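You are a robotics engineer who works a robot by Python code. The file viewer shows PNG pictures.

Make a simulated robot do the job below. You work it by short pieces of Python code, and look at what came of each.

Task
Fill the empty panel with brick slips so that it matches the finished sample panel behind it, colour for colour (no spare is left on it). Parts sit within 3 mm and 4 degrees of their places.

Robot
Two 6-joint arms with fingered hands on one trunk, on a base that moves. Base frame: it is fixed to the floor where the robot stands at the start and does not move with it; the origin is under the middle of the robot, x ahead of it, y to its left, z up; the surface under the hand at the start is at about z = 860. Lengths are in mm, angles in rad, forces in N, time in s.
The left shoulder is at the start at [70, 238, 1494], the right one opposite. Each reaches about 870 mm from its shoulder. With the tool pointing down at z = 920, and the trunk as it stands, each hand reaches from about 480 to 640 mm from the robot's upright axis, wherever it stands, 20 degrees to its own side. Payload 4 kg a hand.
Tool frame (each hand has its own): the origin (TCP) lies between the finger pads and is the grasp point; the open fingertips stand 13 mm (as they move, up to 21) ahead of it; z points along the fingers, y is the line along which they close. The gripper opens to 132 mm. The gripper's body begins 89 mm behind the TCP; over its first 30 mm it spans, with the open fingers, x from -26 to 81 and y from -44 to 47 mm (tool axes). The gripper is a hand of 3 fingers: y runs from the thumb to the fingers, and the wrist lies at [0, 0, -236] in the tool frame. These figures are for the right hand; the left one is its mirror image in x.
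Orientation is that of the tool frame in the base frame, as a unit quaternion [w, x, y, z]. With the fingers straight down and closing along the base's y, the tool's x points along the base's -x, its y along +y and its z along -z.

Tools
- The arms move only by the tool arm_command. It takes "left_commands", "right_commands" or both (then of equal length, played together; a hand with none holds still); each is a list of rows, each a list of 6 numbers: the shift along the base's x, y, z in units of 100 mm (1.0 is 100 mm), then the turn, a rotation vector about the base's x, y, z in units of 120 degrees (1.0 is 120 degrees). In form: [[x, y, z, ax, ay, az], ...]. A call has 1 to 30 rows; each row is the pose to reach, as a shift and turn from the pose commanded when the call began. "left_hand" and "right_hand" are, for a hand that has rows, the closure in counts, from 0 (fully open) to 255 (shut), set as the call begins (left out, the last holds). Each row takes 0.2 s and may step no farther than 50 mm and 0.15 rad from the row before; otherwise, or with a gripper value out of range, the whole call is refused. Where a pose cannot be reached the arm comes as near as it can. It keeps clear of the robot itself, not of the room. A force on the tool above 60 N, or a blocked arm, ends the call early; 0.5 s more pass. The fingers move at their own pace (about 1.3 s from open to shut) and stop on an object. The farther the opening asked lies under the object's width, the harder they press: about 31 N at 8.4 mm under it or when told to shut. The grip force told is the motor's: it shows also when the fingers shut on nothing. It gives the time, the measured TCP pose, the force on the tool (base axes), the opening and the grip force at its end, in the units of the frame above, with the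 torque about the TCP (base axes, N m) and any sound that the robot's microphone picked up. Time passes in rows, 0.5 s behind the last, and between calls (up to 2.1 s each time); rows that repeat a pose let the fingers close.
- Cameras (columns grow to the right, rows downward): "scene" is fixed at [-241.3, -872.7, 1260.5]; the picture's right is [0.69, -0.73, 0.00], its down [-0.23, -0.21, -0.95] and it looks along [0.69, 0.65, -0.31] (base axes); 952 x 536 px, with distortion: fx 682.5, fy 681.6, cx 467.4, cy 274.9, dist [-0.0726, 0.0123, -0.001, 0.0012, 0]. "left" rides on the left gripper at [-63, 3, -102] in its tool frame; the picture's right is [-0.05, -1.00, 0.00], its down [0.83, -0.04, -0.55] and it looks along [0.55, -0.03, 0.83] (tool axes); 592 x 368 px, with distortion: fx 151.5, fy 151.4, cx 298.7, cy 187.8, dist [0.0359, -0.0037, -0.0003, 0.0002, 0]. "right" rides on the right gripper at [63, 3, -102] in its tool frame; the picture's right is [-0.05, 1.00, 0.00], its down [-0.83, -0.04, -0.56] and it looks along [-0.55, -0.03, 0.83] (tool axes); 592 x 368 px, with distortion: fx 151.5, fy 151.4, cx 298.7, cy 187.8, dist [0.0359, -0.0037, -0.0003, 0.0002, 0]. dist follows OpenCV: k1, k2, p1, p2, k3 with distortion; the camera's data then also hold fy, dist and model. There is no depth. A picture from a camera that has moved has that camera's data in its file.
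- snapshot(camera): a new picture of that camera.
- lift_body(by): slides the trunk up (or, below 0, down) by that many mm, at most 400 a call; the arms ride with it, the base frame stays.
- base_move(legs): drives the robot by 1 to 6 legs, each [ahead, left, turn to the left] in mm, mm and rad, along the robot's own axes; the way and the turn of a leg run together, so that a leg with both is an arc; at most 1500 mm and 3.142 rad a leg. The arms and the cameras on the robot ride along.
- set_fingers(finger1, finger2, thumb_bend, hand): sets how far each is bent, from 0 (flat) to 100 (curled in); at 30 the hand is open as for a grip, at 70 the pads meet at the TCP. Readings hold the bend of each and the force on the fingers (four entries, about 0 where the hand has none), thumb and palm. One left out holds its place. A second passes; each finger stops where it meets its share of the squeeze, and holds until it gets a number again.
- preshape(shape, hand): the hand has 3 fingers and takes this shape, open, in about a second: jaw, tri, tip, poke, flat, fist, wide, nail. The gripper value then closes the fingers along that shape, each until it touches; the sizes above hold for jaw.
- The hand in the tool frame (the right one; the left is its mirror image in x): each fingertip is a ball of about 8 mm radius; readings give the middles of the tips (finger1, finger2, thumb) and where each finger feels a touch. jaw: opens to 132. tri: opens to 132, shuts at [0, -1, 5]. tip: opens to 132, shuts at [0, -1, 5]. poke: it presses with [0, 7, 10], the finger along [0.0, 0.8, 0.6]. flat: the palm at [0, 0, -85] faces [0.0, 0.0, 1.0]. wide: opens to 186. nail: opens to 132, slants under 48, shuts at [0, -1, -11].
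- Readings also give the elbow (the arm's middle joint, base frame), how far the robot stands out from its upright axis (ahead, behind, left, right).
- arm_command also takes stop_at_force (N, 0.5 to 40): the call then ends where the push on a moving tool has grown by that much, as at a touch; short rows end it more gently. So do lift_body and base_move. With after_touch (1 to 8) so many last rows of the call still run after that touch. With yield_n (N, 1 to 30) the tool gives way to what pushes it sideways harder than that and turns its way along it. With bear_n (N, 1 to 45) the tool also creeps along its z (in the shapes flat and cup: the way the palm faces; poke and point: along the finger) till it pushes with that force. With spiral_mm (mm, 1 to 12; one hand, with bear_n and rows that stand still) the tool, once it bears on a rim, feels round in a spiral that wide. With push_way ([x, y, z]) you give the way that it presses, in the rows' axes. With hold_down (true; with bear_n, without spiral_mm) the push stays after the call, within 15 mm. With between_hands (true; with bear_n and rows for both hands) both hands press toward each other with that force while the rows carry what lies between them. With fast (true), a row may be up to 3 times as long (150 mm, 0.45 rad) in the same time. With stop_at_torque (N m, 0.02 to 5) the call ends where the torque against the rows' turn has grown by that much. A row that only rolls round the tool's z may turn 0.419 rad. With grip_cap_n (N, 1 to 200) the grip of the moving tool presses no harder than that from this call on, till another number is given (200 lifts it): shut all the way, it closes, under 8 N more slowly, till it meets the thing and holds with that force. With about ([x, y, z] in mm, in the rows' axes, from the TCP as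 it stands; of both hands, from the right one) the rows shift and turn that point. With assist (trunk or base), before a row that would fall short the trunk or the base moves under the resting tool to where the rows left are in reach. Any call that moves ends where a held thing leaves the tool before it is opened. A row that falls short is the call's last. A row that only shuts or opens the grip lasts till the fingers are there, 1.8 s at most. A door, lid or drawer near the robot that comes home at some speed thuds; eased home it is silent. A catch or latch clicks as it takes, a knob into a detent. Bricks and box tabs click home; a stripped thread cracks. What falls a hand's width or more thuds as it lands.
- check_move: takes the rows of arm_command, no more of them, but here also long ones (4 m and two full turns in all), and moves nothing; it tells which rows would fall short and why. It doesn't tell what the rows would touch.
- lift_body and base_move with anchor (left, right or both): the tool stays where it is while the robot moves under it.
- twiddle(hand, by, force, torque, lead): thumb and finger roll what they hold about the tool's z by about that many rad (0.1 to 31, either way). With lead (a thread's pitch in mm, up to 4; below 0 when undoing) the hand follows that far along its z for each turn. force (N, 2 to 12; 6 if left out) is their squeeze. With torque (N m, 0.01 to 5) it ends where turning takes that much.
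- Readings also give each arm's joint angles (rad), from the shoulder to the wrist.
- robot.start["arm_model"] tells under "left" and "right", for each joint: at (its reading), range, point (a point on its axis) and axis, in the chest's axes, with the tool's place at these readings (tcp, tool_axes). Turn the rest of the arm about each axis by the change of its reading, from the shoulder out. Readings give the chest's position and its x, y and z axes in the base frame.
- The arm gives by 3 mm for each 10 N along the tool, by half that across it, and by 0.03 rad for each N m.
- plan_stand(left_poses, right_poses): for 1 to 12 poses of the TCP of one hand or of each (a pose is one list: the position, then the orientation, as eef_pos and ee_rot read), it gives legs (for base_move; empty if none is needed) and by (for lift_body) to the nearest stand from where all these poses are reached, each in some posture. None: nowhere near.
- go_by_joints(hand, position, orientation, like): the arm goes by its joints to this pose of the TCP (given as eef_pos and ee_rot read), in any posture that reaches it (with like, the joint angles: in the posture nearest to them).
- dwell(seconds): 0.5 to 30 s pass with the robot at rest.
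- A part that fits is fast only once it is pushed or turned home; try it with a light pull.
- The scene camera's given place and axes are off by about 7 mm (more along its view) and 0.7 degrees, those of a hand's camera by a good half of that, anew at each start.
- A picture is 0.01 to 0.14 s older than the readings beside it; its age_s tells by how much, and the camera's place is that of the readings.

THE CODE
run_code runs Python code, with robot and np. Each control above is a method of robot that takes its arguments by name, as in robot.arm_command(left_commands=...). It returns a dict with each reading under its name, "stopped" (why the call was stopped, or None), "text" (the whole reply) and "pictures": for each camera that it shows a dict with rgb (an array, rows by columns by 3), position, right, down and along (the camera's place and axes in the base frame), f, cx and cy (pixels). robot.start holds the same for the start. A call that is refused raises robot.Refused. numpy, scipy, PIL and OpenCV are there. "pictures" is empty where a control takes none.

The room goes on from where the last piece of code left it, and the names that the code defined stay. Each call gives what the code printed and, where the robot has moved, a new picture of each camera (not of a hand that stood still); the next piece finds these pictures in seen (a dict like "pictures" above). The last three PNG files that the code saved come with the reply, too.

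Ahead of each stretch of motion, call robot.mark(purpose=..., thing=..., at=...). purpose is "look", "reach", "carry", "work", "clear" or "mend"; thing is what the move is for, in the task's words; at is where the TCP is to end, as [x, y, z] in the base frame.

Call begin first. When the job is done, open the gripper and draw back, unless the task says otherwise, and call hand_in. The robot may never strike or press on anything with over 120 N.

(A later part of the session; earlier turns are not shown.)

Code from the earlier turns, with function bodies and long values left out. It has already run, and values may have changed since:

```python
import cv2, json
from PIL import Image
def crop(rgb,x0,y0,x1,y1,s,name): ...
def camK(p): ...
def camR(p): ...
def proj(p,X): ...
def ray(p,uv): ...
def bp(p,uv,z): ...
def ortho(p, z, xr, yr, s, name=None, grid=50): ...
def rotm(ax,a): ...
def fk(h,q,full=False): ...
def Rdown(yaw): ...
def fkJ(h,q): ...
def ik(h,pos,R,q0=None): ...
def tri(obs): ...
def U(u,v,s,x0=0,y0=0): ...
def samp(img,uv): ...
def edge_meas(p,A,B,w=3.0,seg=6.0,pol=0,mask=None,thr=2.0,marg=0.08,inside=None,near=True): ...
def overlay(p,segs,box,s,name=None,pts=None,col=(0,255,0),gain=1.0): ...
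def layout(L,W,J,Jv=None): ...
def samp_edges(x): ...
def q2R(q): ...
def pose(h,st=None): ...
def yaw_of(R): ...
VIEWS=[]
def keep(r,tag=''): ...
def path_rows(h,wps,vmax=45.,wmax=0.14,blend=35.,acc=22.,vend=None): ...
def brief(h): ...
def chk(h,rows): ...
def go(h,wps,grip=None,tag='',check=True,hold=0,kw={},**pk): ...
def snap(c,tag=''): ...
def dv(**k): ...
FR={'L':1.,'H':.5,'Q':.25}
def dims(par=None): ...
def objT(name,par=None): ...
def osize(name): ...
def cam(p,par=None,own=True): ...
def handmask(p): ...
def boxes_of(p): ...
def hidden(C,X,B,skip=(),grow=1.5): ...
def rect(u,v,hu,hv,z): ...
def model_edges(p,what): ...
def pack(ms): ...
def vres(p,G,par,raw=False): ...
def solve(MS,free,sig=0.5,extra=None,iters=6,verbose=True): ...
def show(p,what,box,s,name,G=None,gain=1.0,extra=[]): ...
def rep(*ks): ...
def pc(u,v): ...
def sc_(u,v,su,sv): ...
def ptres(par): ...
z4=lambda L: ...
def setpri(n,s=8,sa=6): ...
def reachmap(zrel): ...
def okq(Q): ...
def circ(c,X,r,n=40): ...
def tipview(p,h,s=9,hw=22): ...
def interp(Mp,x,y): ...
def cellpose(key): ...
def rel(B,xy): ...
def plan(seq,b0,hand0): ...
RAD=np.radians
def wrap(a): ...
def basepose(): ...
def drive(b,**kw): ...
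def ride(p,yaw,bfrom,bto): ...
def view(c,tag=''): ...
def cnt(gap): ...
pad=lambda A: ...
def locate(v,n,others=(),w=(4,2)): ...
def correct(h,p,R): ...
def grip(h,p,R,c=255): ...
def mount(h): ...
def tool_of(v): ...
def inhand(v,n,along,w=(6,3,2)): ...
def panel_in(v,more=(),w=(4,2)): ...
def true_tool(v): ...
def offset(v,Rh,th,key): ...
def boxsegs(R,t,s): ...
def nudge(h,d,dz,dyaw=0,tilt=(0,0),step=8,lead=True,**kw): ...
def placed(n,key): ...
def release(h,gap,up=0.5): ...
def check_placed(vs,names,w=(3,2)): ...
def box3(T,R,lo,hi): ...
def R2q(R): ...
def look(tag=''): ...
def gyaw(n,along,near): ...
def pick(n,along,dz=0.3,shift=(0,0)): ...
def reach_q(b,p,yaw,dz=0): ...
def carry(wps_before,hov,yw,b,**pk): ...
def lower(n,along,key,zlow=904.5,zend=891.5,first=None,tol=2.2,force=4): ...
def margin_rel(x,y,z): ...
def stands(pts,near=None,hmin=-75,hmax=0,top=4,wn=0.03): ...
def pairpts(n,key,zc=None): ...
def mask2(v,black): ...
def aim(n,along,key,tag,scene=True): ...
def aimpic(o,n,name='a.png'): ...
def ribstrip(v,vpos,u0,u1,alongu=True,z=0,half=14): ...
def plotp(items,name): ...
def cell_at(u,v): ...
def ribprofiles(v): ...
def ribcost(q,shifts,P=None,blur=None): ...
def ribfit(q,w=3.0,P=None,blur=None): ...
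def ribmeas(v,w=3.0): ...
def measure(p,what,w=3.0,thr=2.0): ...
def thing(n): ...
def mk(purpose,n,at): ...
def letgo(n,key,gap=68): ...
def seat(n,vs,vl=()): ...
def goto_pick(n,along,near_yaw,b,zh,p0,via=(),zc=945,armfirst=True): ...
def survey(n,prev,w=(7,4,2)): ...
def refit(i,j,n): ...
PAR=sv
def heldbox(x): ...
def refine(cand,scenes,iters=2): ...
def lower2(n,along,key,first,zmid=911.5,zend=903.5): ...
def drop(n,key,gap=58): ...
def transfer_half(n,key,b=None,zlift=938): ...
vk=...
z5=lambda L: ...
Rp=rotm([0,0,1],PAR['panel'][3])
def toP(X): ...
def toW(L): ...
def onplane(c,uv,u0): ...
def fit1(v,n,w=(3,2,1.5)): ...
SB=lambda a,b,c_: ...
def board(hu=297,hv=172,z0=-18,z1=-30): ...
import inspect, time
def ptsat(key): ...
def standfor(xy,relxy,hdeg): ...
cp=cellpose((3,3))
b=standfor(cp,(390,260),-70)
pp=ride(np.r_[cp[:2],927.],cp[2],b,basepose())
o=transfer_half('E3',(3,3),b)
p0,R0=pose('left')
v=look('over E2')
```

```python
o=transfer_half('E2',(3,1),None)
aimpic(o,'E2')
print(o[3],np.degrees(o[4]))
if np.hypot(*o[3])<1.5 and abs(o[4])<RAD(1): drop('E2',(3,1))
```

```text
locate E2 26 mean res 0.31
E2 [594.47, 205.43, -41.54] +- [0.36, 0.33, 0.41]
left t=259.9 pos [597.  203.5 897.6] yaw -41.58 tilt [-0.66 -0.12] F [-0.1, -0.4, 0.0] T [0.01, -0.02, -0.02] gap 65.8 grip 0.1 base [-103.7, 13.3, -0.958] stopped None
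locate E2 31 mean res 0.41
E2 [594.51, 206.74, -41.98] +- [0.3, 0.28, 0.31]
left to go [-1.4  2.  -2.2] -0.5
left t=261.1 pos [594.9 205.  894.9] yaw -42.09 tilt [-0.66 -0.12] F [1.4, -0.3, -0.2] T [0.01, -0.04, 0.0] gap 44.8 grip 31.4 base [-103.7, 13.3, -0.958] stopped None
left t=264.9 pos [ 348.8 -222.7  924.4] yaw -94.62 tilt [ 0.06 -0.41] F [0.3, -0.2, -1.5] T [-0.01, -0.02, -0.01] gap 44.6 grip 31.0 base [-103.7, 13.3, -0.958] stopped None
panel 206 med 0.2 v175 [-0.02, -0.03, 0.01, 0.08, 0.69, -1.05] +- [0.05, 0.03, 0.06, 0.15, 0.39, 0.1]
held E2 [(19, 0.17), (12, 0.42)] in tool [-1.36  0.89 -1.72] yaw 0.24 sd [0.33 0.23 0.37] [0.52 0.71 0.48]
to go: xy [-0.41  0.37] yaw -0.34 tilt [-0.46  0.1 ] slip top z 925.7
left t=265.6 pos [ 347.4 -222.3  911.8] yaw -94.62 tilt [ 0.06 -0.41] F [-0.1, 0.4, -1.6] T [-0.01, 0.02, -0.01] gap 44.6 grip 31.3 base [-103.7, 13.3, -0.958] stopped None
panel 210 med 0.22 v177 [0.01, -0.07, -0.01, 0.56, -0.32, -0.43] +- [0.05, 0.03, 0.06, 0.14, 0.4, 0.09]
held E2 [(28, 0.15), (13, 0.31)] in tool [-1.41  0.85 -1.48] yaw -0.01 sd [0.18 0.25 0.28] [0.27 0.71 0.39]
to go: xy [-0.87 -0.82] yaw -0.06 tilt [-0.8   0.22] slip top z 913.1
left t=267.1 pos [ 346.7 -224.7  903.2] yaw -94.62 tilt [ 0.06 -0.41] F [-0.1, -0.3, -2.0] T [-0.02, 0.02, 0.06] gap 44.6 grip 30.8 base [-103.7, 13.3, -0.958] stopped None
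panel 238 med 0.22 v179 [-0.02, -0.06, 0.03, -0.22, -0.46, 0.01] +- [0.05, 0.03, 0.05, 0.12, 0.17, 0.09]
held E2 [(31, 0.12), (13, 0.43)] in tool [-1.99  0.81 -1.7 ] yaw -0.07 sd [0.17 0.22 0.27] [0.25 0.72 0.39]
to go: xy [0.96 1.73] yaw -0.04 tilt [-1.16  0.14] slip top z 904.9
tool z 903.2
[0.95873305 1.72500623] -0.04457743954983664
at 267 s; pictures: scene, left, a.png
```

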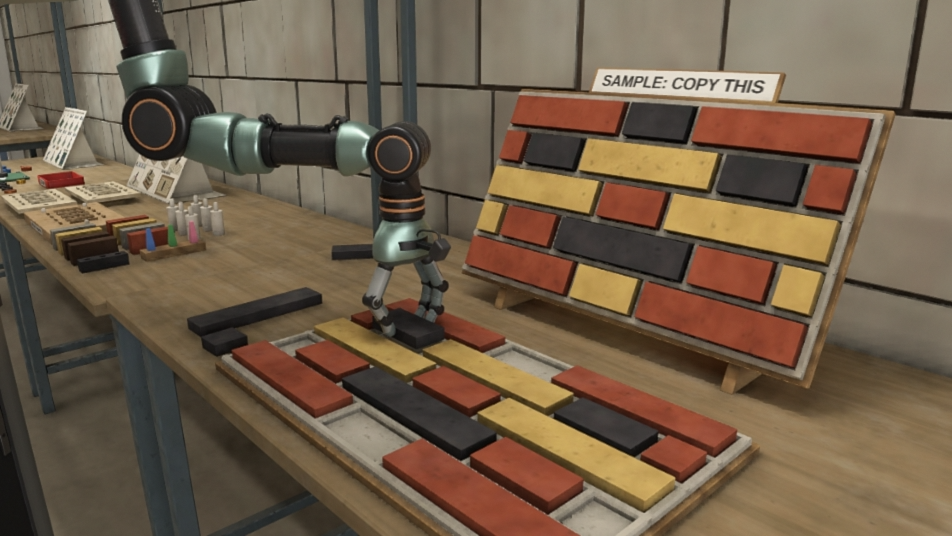

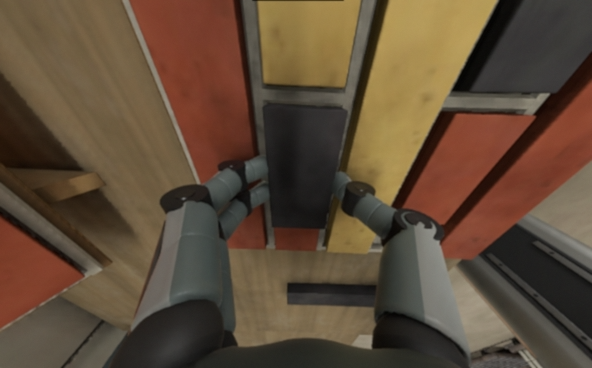

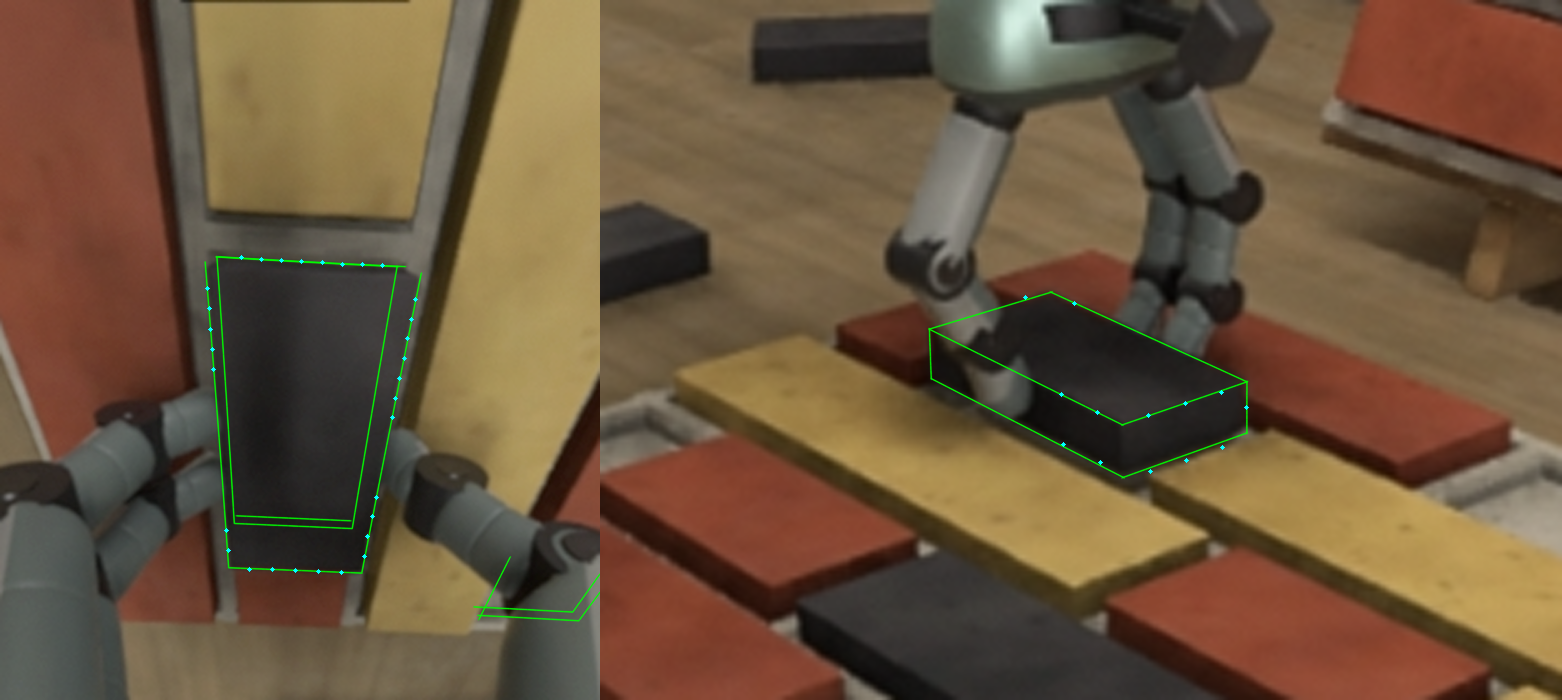

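```python
drop('E2',(3,1))
```

```text
left t=268.4 pos [ 347.7 -224.2  904.9] yaw -94.62 tilt [-0.02 -0.49] F [-0.1, 0.1, -0.4] T [0.03, -0.04, 0.04] gap 57.7 grip 0.0 base [-103.7, 13.3, -0.958] stopped None
panel 245 med 0.24 v181 [0.0, -0.09, 0.07, 0.13, 0.2, -0.03] +- [0.05, 0.03, 0.05, 0.12, 0.17, 0.09]
seat E2 (3, 1) n 25 res 0.21 along/across [ 0.3 -0.2] dz 0.9 yaw,roll,pitch [-0.1  0.7  0.1]
at 268 s; pictures: scene, left
```

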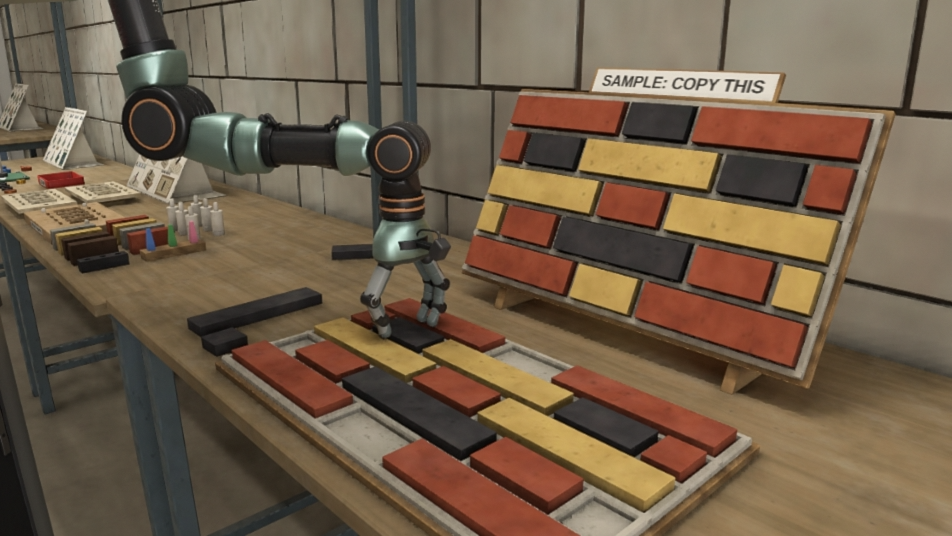

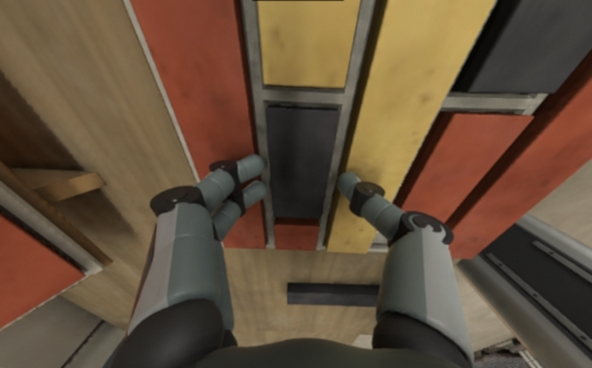

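```python
p0,R0=pose('left')
PAR['E1']=np.array([594.8,205.8,RAD(-40.5)])
mk('reach','E1',[595,205,878])
go('left',[(np.r_[p0[:2],938],None),((595.5,204.5,929),RAD(-40.5))],grip=cnt(67),blend=25)
v=look('over E1'); locate(v,'E1',w=(7,4,2))
show(v,['E1'],(150,60,450,300),3,'a.png')
```

```text
left t=272.0 pos [596.6 204.9 930.8] yaw -40.96 tilt [-0.17  0.19] F [0.5, -1.1, -0.3] T [-0.02, -0.01, 0.03] gap 67.1 grip 0.0 base [-103.7, 13.3, -0.958] stopped None
locate E1 24 mean res 0.09
E1 [595.62, 205.77, -38.49] +- [0.37, 0.31, 0.31]
at 272 s; pictures: scene, left, a.png
```

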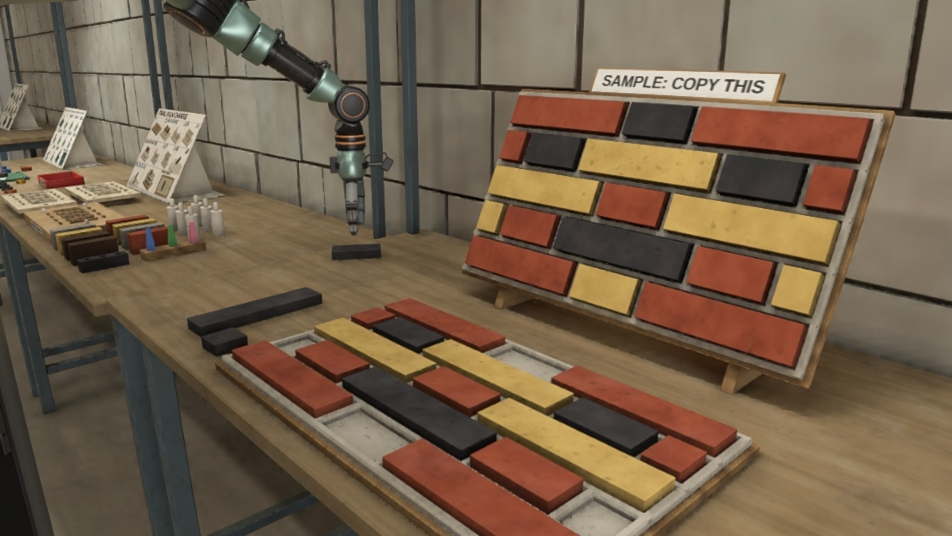

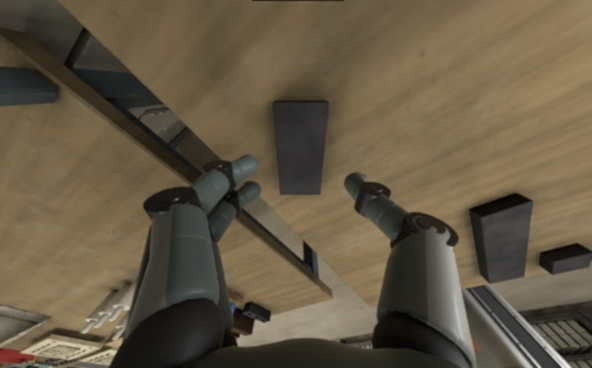

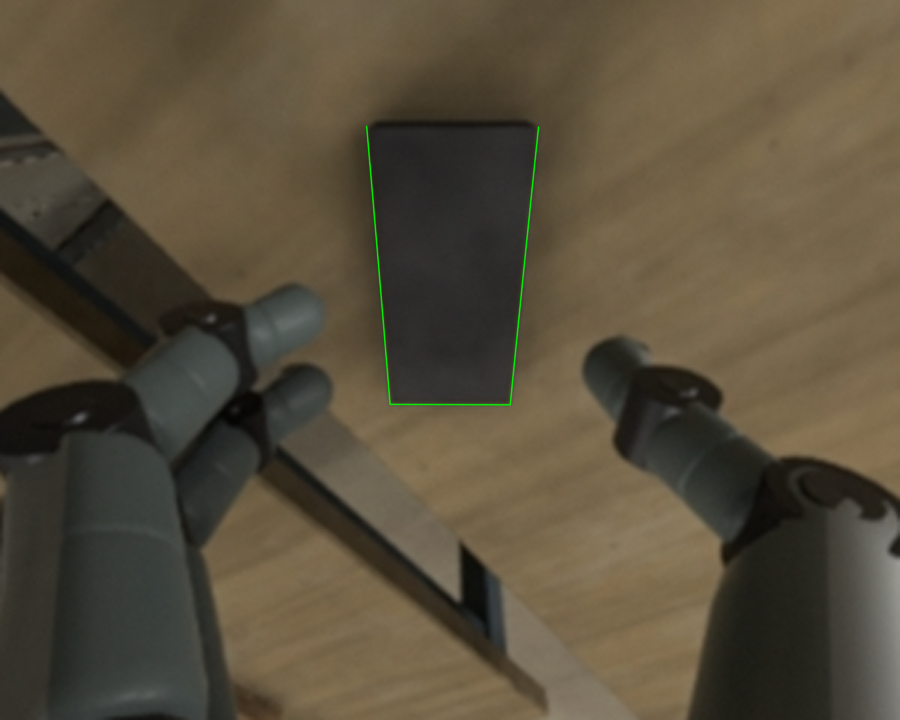

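```python
cp=cellpose((4,1)); b=standfor(cp,(505,248),-57); print(b, reach_q(b,np.r_[cp[:2],893.],cp[2]))
pp=ride(np.r_[cp[:2],927.],cp[2],b,basepose()); print(pp, toP(pp[0]))
assert toP(pp[0])[1]<170
o=transfer_half('E1',(4,1),b)
aimpic(o,'E1')
print(o[3],np.degrees(o[4]))
if np.hypot(*o[3])<1.6 and abs(o[4])<RAD(1): drop('E1',(4,1))
```

```text
[ -86.15561548 -107.90571082   -0.99483767] (array([505., 248.]), array([ 0.32,  0.02,  0.  ,  1.11,  0.02, -1.44,  0.91]), np.float64(0.0))
(array([ 389.62903354, -257.17266898,  927.        ]), np.float64(-1.61323381090053)) [-138.18003635  105.75488187  927.        ]
locate E1 24 mean res 0.09
E1 [595.61, 205.76, -38.48] +- [0.37, 0.31, 0.32]
left t=273.1 pos [596.5 205.4 878.8] yaw -38.54 tilt [-0.25  0.33] F [-0.2, -0.5, 0.2] T [-0.01, 0.01, 0.0] gap 67.1 grip 0.1 base [-103.7, 13.3, -0.958] stopped None
locate E1 31 mean res 0.24
E1 [595.66, 205.29, -38.26] +- [0.3, 0.25, 0.22]
left to go [-0.8 -1.   1.1] 0.1
left t=274.4 pos [596.7 205.1 877.3] yaw -38.43 tilt [-0.18  0.18] F [-0.2, 0.1, 0.3] T [0.06, -0.01, 0.05] gap 45.8 grip 31.2 base [-103.7, 13.3, -0.958] stopped None
arm first to [ 390. -257.  927.] -92.0
left t=278.4 pos [ 388.6 -258.7  929.6] yaw -92.11 tilt [ 0.16 -0.17] F [0.0, 0.2, -1.9] T [-0.01, -0.02, -0.01] gap 44.3 grip 31.2 base [-103.7, 13.3, -0.958] stopped None
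base [-82.5, -112.3, -0.997] wanted [ -86.156 -107.906   -0.995] t 280.3 None
left t=280.3 pos [ 397.1 -402.8  929.2] yaw -94.30 tilt [ 0.32 -0.01] F [-0.6, -0.3, -1.4] T [0.02, -0.02, 0.0] gap 44.3 grip 31.0 base [-82.5, -112.3, -0.997] stopped None
panel 292 med 0.22 v186 [0.02, -0.03, -0.04, 0.88, -0.84, -0.67] +- [0.04, 0.03, 0.03, 0.17, 0.13, 0.08]
held E1 [(28, 0.49), (16, 0.46)] in tool [ 0.33 -0.54 -1.38] yaw -0.07 sd [0.21 0.24 0.32] [0.31 0.67 0.42]
to go: xy [-0.93  5.69] yaw -0.16 tilt [-0.15 -0.26] slip top z 930.7
left t=281.6 pos [ 397.1 -394.4  912.5] yaw -94.30 tilt [ 0.16 -0.01] F [0.2, 0.4, -1.4] T [-0.02, -0.03, -0.04] gap 44.3 grip 31.1 base [-82.5, -112.0, -0.997] stopped None
panel 248 med 0.21 v188 [-0.01, -0.01, 0.02, 0.88, -0.46, 0.1] +- [0.05, 0.03, 0.05, 0.17, 0.26, 0.08]
held E1 [(28, 0.12), (16, 0.25)] in tool [ 0.56 -0.3  -1.08] yaw -0.03 sd [0.17 0.21 0.26] [0.24 0.66 0.35]
to go: xy [-0.22 -2.03] yaw -0.23 tilt [-0.1  -0.16] slip top z 914.0
left t=282.9 pos [ 397.  -397.2  901.8] yaw -94.30 tilt [ 0.16 -0.01] F [1.1, -0.3, -1.8] T [0.01, 0.01, 0.0] gap 44.3 grip 31.1 base [-82.5, -112.0, -0.997] stopped None
panel 259 med 0.24 v190 [0.01, 0.06, -0.08, 0.39, 0.52, 0.4] +- [0.05, 0.03, 0.04, 0.15, 0.15, 0.09]
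held E1 [(27, 0.1), (15, 0.29)] in tool [ 0.59 -0.26 -1.14] yaw -0.11 sd [0.17 0.23 0.26] [0.23 0.67 0.35]
to go: xy [-0.55 -0.24] yaw -0.16 tilt [-0.07 -0.18] slip top z 903.7
tool z 902.5
[-0.54553442 -0.243284  ] -0.1586811320636057
left t=284.1 pos [ 398.5 -396.4  904.7] yaw -94.30 tilt [ 0.24 -0.09] F [-0.1, -0.5, 0.1] T [0.03, 0.03, -0.03] gap 58.1 grip 0.1 base [-82.5, -112.0, -0.997] stopped None
panel 260 med 0.27 v192 [0.0, 0.05, -0.06, 0.18, 0.3, -0.29] +- [0.05, 0.03, 0.04, 0.16, 0.15, 0.09]
seat E1 (4, 1) n 37 res 0.32 along/across [ 0.1 -0.2] dz 0.2 yaw,roll,pitch [ 0.2 -0.2 -0.1]
at 284 s; pictures: scene, right, left, a.png
```

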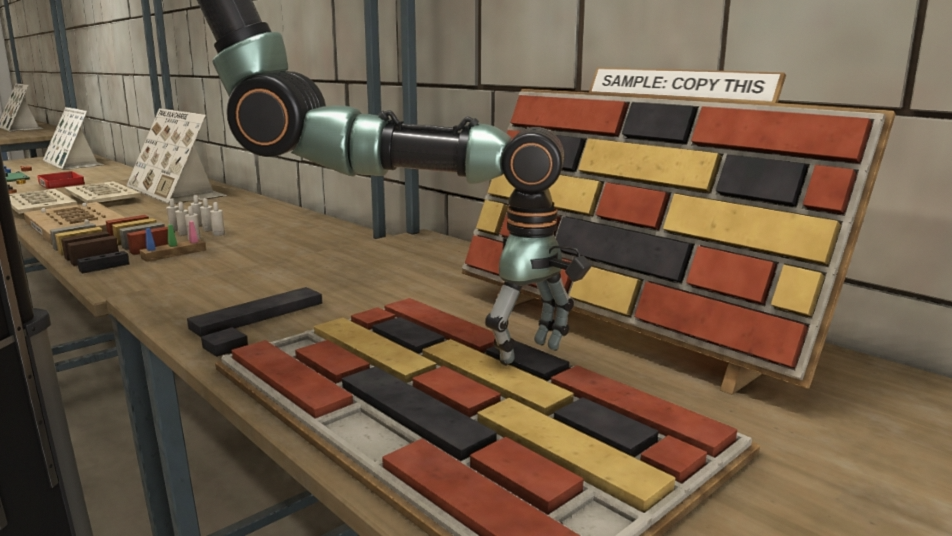

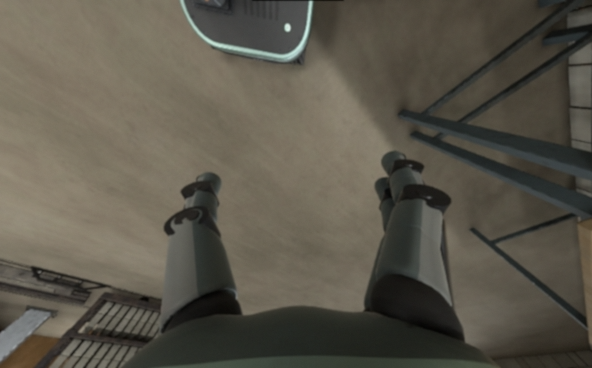

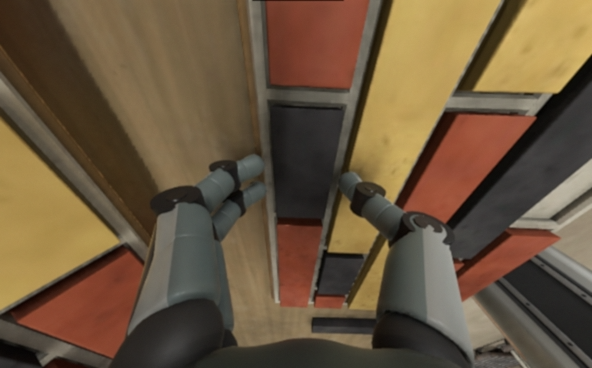

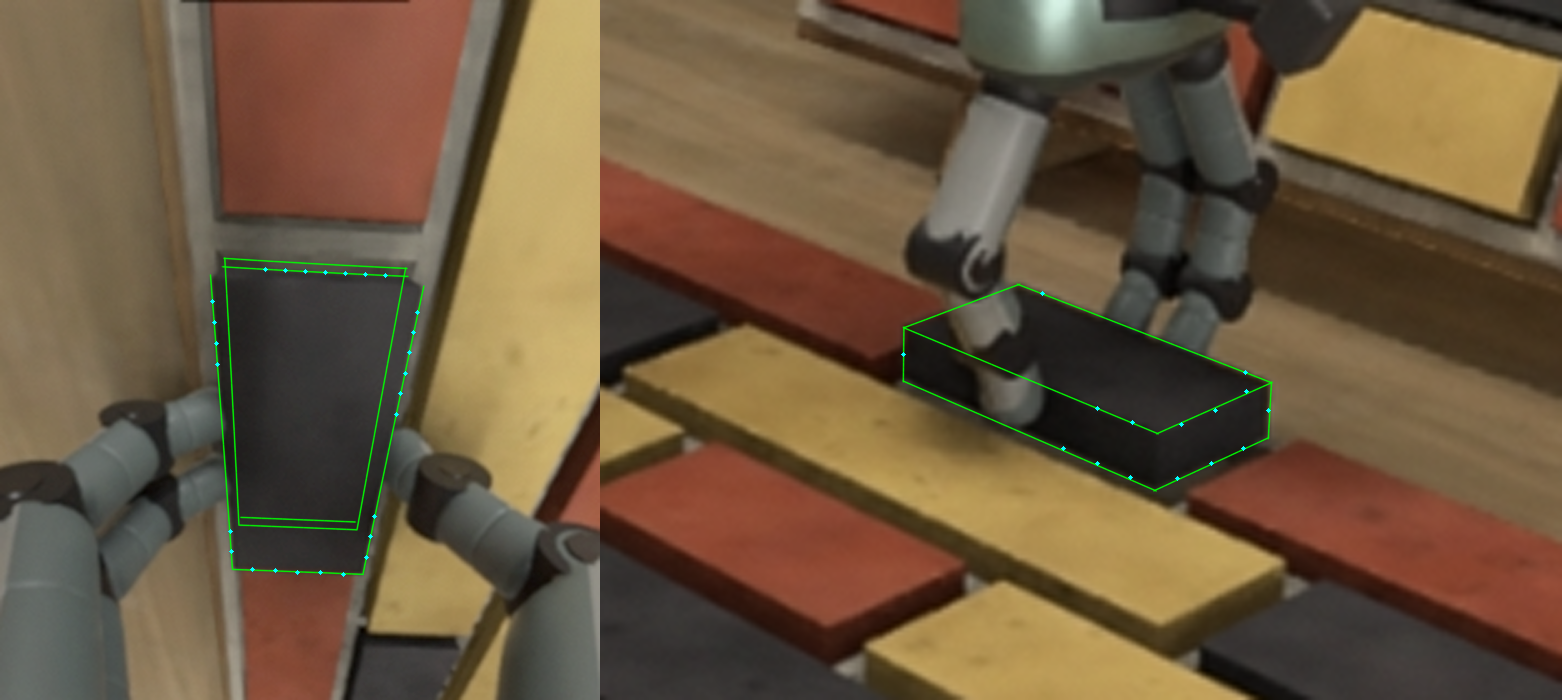

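```python
vs=view('scene','geo')
# the most recent scene picture without the arm in front of the sample
sc=[(i,v.get('tag')) for i,v in enumerate(VIEWS) if v.get('cam',v.get('name',''))=='scene'] if False else None
print(VIEWS[-1].keys())
print([ (v['id'],v.get('tag'),v.get('cam')) for v in VIEWS[150:]])
print([k for k in PAR if not k.startswith('v')])
print(PAR['panel'], PAR.get('sample'))
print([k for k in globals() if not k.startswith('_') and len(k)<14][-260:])
```

```text
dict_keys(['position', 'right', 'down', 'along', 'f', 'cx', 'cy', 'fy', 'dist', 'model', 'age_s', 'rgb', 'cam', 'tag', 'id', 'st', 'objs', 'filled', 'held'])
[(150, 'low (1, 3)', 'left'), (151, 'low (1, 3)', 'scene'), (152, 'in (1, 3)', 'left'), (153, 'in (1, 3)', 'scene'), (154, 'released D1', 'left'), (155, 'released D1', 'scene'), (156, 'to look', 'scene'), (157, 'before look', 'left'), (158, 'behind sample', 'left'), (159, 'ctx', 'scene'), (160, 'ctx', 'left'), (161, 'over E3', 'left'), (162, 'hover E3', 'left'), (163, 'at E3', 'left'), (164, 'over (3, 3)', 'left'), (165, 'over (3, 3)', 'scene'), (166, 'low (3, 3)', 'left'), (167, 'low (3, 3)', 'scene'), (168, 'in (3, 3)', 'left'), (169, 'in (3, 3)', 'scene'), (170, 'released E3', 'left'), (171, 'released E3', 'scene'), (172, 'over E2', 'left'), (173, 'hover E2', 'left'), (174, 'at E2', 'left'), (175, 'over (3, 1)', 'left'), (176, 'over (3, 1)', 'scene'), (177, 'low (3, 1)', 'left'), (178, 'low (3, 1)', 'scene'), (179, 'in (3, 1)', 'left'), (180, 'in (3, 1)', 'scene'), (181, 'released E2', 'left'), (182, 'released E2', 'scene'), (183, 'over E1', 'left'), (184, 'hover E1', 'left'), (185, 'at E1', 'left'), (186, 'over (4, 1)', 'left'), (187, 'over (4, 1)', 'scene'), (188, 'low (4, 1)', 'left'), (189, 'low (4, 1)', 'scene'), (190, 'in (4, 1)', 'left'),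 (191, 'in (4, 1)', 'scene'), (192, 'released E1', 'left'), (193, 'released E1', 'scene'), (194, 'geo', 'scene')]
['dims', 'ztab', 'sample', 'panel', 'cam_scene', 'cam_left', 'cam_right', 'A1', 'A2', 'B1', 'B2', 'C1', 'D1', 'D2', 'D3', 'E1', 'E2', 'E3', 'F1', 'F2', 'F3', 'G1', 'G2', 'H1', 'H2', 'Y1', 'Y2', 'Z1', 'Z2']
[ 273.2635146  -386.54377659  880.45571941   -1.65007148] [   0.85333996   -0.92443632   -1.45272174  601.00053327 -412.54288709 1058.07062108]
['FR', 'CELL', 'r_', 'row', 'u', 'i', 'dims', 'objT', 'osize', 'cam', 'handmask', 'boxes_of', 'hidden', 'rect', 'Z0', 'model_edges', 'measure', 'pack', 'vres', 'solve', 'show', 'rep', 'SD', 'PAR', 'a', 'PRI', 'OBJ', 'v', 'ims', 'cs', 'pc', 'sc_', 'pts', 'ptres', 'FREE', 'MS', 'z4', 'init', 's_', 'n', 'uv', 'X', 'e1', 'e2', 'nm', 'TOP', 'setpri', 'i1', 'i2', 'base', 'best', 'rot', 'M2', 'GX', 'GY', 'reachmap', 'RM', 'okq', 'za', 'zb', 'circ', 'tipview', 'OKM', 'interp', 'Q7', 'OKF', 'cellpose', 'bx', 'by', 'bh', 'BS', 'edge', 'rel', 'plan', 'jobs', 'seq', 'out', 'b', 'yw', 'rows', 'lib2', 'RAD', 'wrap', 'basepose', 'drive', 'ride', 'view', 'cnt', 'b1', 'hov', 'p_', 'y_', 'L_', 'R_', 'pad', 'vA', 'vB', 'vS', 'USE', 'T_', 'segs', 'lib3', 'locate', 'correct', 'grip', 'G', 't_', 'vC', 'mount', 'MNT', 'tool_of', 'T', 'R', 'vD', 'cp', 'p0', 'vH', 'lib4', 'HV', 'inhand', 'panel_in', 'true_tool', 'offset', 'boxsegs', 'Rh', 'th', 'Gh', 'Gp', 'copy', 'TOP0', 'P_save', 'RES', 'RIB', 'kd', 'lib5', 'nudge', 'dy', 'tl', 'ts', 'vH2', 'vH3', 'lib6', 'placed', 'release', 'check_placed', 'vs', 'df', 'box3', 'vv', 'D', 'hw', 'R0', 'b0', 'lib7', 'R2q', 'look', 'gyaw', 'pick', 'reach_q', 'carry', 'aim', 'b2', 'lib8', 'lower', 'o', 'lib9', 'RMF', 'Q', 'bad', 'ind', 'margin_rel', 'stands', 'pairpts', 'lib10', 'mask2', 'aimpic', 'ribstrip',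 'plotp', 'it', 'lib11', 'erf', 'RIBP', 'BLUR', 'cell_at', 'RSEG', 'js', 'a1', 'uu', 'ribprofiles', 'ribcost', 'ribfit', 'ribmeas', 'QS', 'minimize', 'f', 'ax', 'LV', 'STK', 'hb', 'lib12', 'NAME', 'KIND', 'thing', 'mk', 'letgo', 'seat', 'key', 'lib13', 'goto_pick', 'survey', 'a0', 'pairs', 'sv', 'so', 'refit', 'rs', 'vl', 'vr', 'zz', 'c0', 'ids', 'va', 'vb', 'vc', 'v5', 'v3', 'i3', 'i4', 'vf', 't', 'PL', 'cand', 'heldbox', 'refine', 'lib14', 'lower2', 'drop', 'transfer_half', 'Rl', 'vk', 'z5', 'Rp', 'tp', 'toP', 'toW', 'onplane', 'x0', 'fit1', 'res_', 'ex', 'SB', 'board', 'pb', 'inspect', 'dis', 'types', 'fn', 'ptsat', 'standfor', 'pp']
at 284 s; pictures: none, as the robot has not moved
```

```python
v=VIEWS[159]
def cr(rgb,x0,y0,x1,y1,s,gain=1.0):
    im=cv2.resize(rgb[y0:y1,x0:x1],None,fx=s,fy=s,interpolation=cv2.INTER_CUBIC).astype(float)*gain
    return np.clip(im,0,255).astype(np.uint8)
# average the scene pictures in which these corners are free, for less grain
Image.fromarray(np.hstack([cr(v['rgb'],700,330,850,420,6,1.3),cr(v['rgb'],670,410,780,500,6,1.3)])).save('a.png')
Image.fromarray(np.hstack([cr(v['rgb'],450,240,560,330,6,1.3),cr(v['rgb'],810,85,920,175,6,1.3)])).save('b.png')
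print(dims(), PAR['dims'], PAR['ztab'], FR)
Rs,ts=objT('sample'); print(Rs,ts, toP(ts), Rp.T@Rs)
print(objT('panel'))
```

```text
[  1.         224.00815885  62.00166602  11.98429881  10.07877141   8.13908262   1.2          3.          17.99945671] [224.00815885  62.00166602  11.98429881  10.07877141   8.13908262   1.2          3.          17.99945671] [859.86580753] {'L': 1.0, 'H': 0.5, 'Q': 0.25}
[[-0.07884504  0.42281523 -0.90277945]
 [-0.99688668 -0.03285526  0.07167627]
 [ 0.00064477  0.90562012  0.42408935]] [ 601.00053327 -412.54288709 1058.07062108] [  -0.03674192  328.76664339 1058.07062108] [[ 0.99999973 -0.00073158  0.00004188]
 [ 0.00034818  0.42408921 -0.90562035]
 [ 0.00064477  0.90562012  0.42408935]]
(array([[-0.07919215,  0.99685937,  0.        ],
       [-0.99685937, -0.07919215,  0.        ],
       [ 0.        ,  0.        ,  1.        ]]), array([ 273.2635146 , -386.54377659,  880.45571941]))
at 284 s; pictures: a.png, b.png
```

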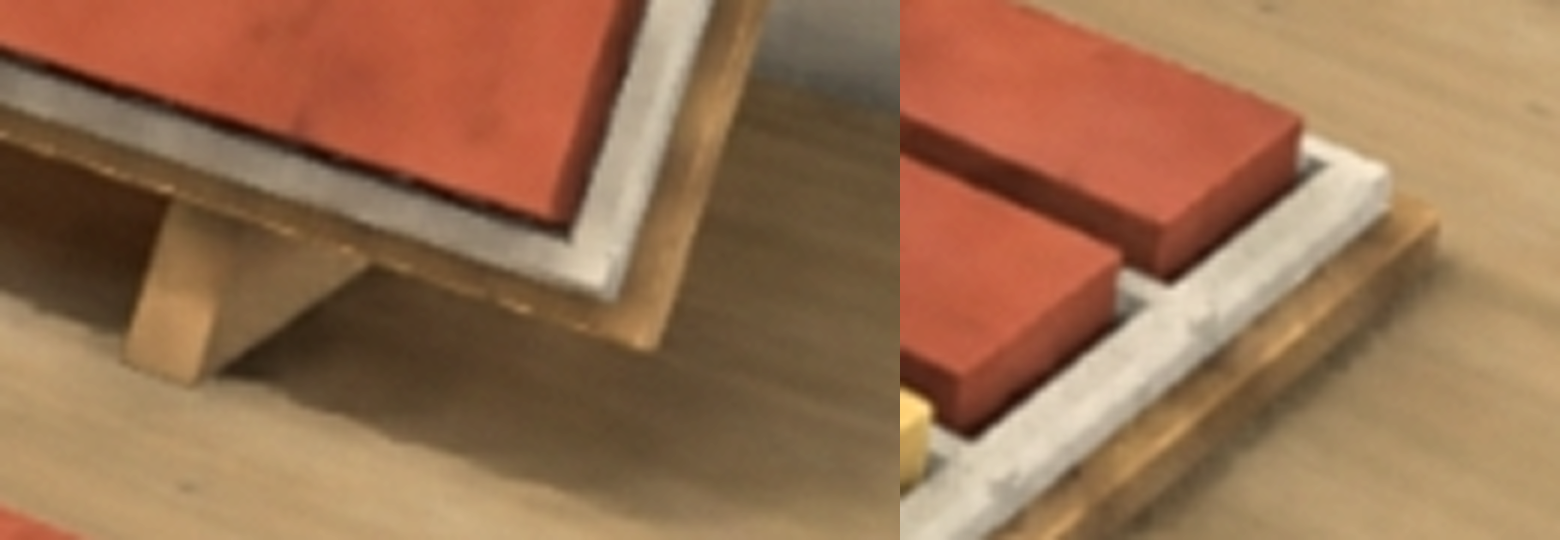

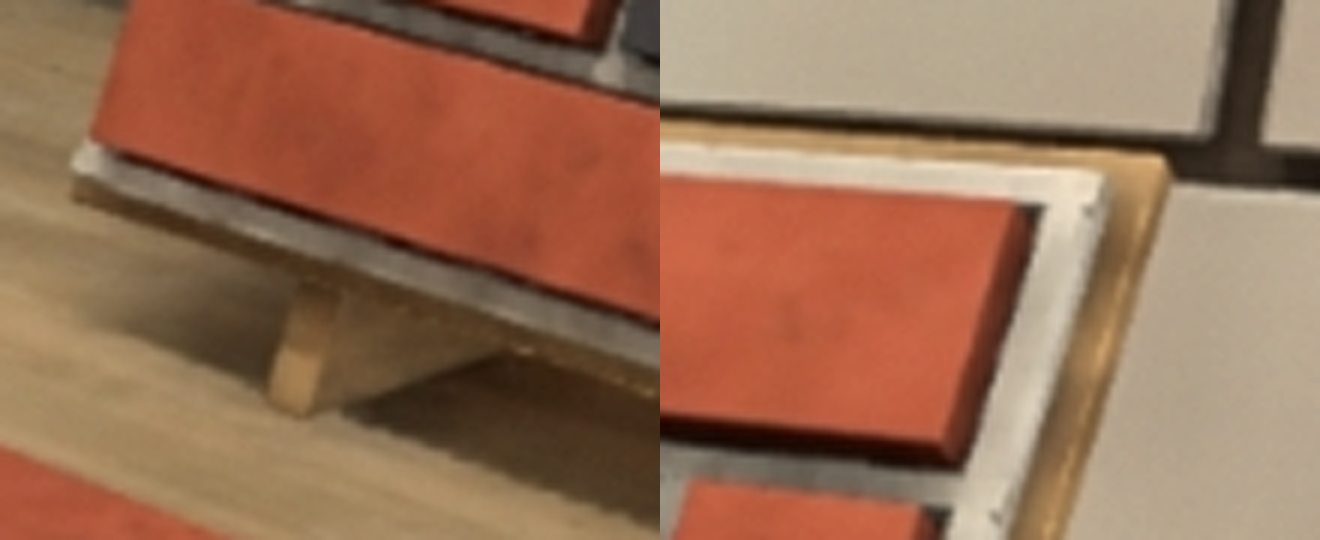

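```python
c=cam(v)
def px(x,y,x0,y0,s=6,off=0): return np.array([x0+(x-off+0.5)/s-0.5,y0+(y+0.5)/s-0.5])
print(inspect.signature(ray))
def rayP(c,uv):
    X1=np.asarray(bp(c,uv,860.)).ravel(); o=np.asarray(c['position'],float); return toP(o),toP(X1)-toP(o)
def hitplane(c,uv,p0,n):
    o,d=rayP(c,uv); return o+d*((p0-o)@n)/(d@n)
print('panel corner bottom',toP(np.ravel(bp(c,px(1436,247,670,410,off=900),859.9))))
for z in (864,866,868,870,872): print(z,toP(np.ravel(bp(c,px(1438,213,670,410,off=900),z))))
print('rib corner',toP(np.ravel(bp(c,px(1388,168,670,410,off=900),880.5))))
Ls=Rp.T@Rs; cs_=toP(ts)
def toS(X): return (X-cs_)@Ls
def fromS(L): return np.asarray(L,float)@Ls.T+cs_
for nm,uv in [('LR front',px(637,337,700,330)),('LR back',px(657,348,700,330)),('LR rib',px(603,283,700,330)),('LL',px(72,197,450,240)),('UR',px(1165,158,810,85,off=660))]:
    print(nm,[ (w,toS(hitplane(c,uv,fromS([0,0,w]),Ls[:,2]))[:2].round(1).tolist()) for w in (0,-8,-12,-14,-20)])
for nm,uv in [('Rfoot l',px(122,362,700,330)),('Rfoot r',px(193,386,700,330)),('Rfoot far',px(372,265,700,330)),('Lfoot l',px(266,405,450,240)),('Lfoot r',px(305,418,450,240)),('Lfoot far',px(500,352,450,240))]:
    print(nm,toP(np.ravel(bp(c,uv,859.9))).round(1))
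```

```text
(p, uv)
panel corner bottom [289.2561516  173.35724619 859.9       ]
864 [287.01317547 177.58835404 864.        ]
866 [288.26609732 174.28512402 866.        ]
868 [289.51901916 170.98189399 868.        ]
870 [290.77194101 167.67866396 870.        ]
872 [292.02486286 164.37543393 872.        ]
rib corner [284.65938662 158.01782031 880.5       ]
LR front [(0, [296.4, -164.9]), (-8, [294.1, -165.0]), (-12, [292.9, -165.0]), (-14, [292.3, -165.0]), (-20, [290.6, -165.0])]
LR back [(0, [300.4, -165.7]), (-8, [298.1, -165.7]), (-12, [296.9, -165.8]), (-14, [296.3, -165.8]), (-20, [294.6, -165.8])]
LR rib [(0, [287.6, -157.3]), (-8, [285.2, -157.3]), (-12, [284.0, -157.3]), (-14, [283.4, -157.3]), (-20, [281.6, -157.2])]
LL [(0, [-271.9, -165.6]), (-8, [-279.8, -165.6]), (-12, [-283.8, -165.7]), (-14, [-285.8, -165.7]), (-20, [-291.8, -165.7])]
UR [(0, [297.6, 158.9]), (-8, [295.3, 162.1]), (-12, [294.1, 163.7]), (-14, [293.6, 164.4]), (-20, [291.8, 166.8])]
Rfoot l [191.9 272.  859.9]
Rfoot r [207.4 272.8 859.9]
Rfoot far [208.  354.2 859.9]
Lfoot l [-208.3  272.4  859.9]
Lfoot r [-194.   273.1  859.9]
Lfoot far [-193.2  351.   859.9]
at 284 s; pictures: none, as the robot has not moved
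```

```python
def boxS(lo,hi,f):
    import itertools
    C=np.array(list(itertools.product(*zip(lo,hi))),float); segs=[]
    for i in range(8):
        for j in range(i+1,8):
            if (C[i]!=C[j]).sum()==1: segs.append((toW(f(C[i])),toW(f(C[j]))))
    return segs
SEG=boxS((-291,-165.5,-20.3),(291,165.5,-8.2),fromS)+boxS((-284.5,-159,-0.01),(284.5,159,0),fromS)+boxS((-276,-149,9.9),(-58,-99,9.91),fromS)
SEGP=boxS((-291,-165.5,860),(291,165.5,872),lambda x:x)
i1=overlay(c,SEG,(450,240,560,330),6,gain=1.3); i2=overlay(c,SEG,(740,330,850,420),6,gain=1.3); i3=overlay(c,SEGP,(690,410,780,500),6,gain=1.3)
Image.fromarray(np.hstack([i1,i2,i3])).save('a.png')
ims=[overlay(cam(VIEWS[i]),SEG+SEGP,(0,0,300,368),2,gain=1.5) for i in (192,181,170)]
Image.fromarray(np.hstack(ims)).save('b.png')
Image.fromarray(overlay(cam(vk),SEG+SEGP,(250,150,450,368),5,gain=1.8)).save('c.png')
for L in [(0,-165.5,-20.3),(0,-165.5,-8.2),(0,-159,0),(0,-149,9.9),(0,165.5,-20.3)]: print(L,fromS(L).round(1))
```

```text
(0, -165.5, -20.3) [  0.1 277.  899.6]
(0, -165.5, -8.2) [  0.1 266.  904.7]
(0, -159, 0) [  0.1 261.3 914.1]
(0, -149, 9.9) [  0.1 256.6 927.3]
(0, 165.5, -20.3) [  -0.2  417.3 1199.3]
at 284 s; pictures: a.png, b.png, c.png
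```

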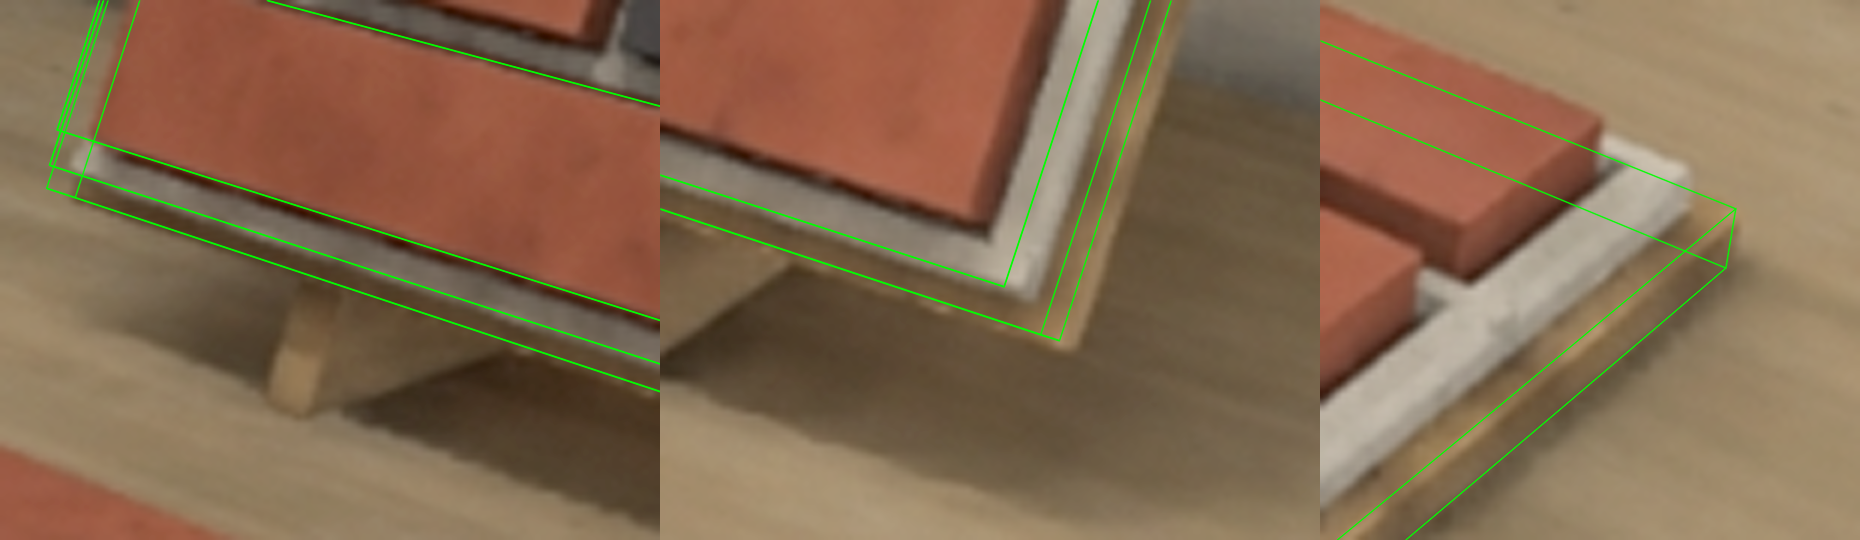

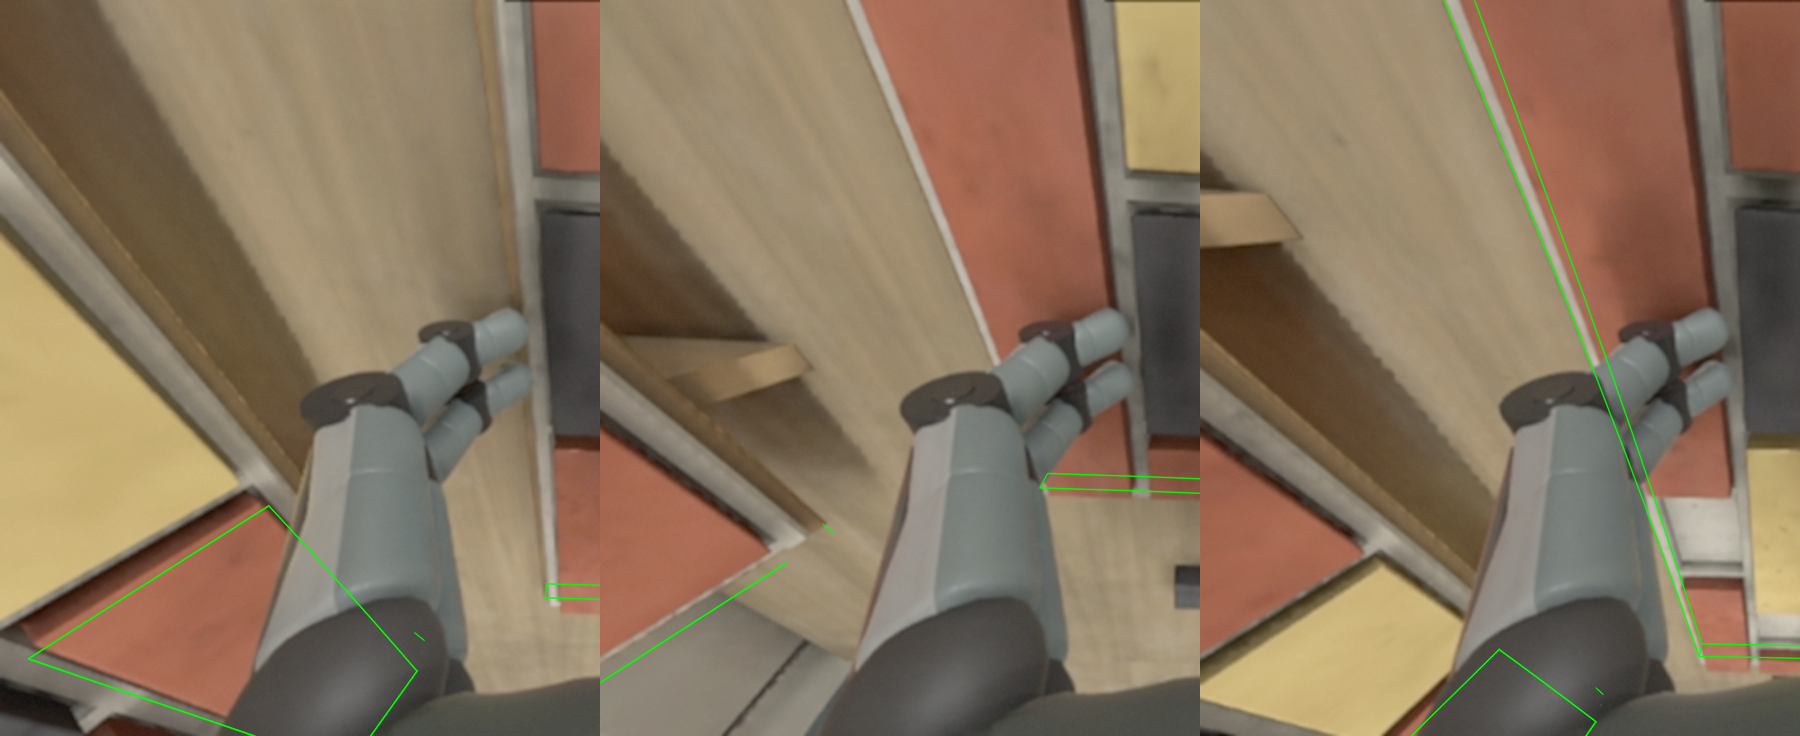

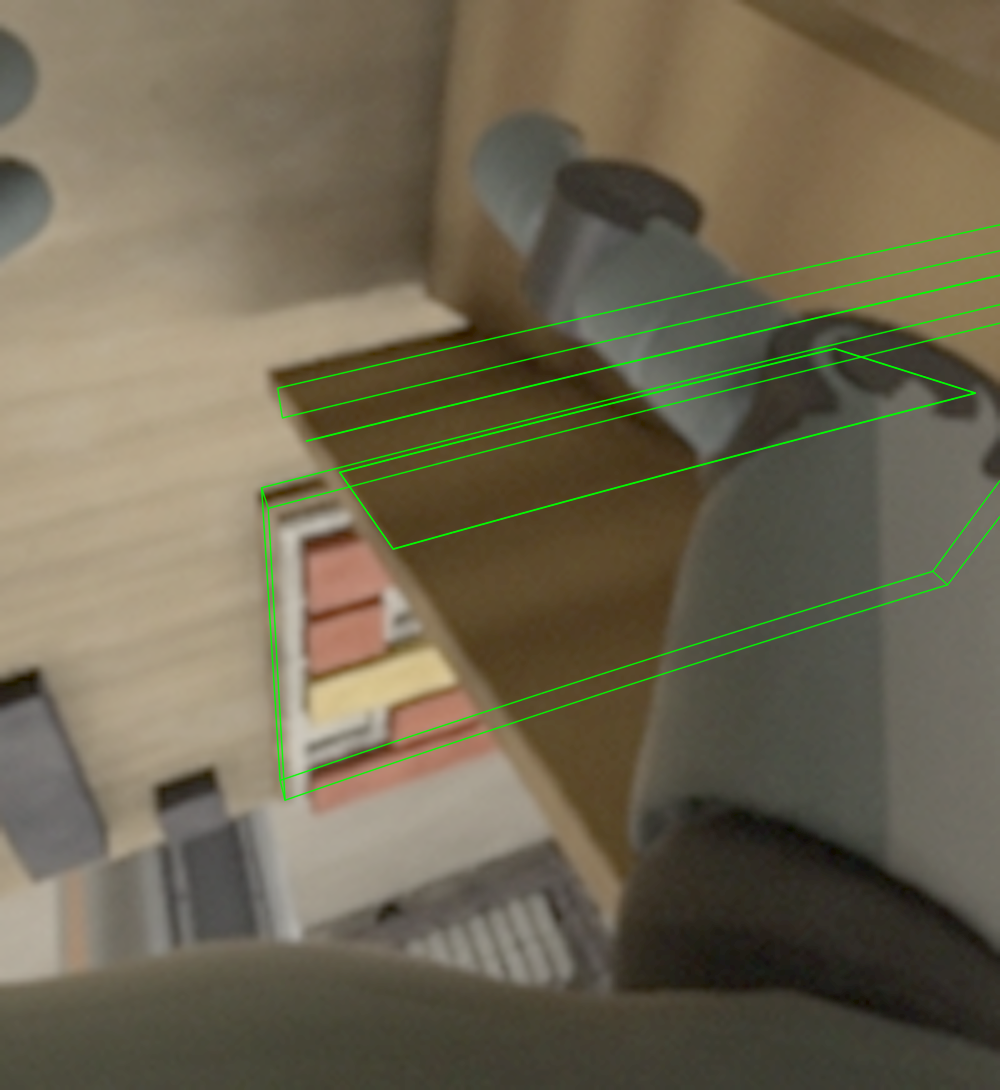

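```python
def splitsegs(S,n=12):
    out=[]
    for a,b in S:
        for k in range(n): out.append((a+(b-a)*k/n,a+(b-a)*(k+1)/n))
    return out
def SEGS(hb=165.5,wb=-30.2):
    return splitsegs(boxS((-291,-hb,wb),(291,hb,-18.0),fromS)+boxS((-284,-159,-10.01),(284,159,-10),fromS)+boxS((-274,-149,0),(-62,-99,0.01),fromS),24)
SEG=SEGS()
i1=overlay(c,SEG,(450,240,560,330),6); i2=overlay(c,SEG,(740,330,850,420),6)
Image.fromarray(np.hstack([i1,i2])).save('a.png')
ims=[overlay(cam(VIEWS[i]),SEG+splitsegs(SEGP),(0,0,300,368),2) for i in (192,181,170)]
Image.fromarray(np.hstack(ims)).save('b.png')
Image.fromarray(overlay(cam(vk),SEG+SEGP,(280,190,380,290),9)).save('c.png')
for L in [(0,-165.5,-30.2),(0,-165.5,-18),(0,-159,-10),(0,-149,0),(0,165.5,-30.2)]: print(L,fromS(L).round(1))
```

```text
(0, -165.5, -30.2) [  0.1 285.9 895.4]
(0, -165.5, -18) [  0.1 274.9 900.6]
(0, -159, -10) [  0.1 270.4 909.8]
(0, -149, 0) [  0.1 265.6 923.1]
(0, 165.5, -30.2) [  -0.2  426.3 1195.1]
at 284 s; pictures: a.png, b.png, c.png
```

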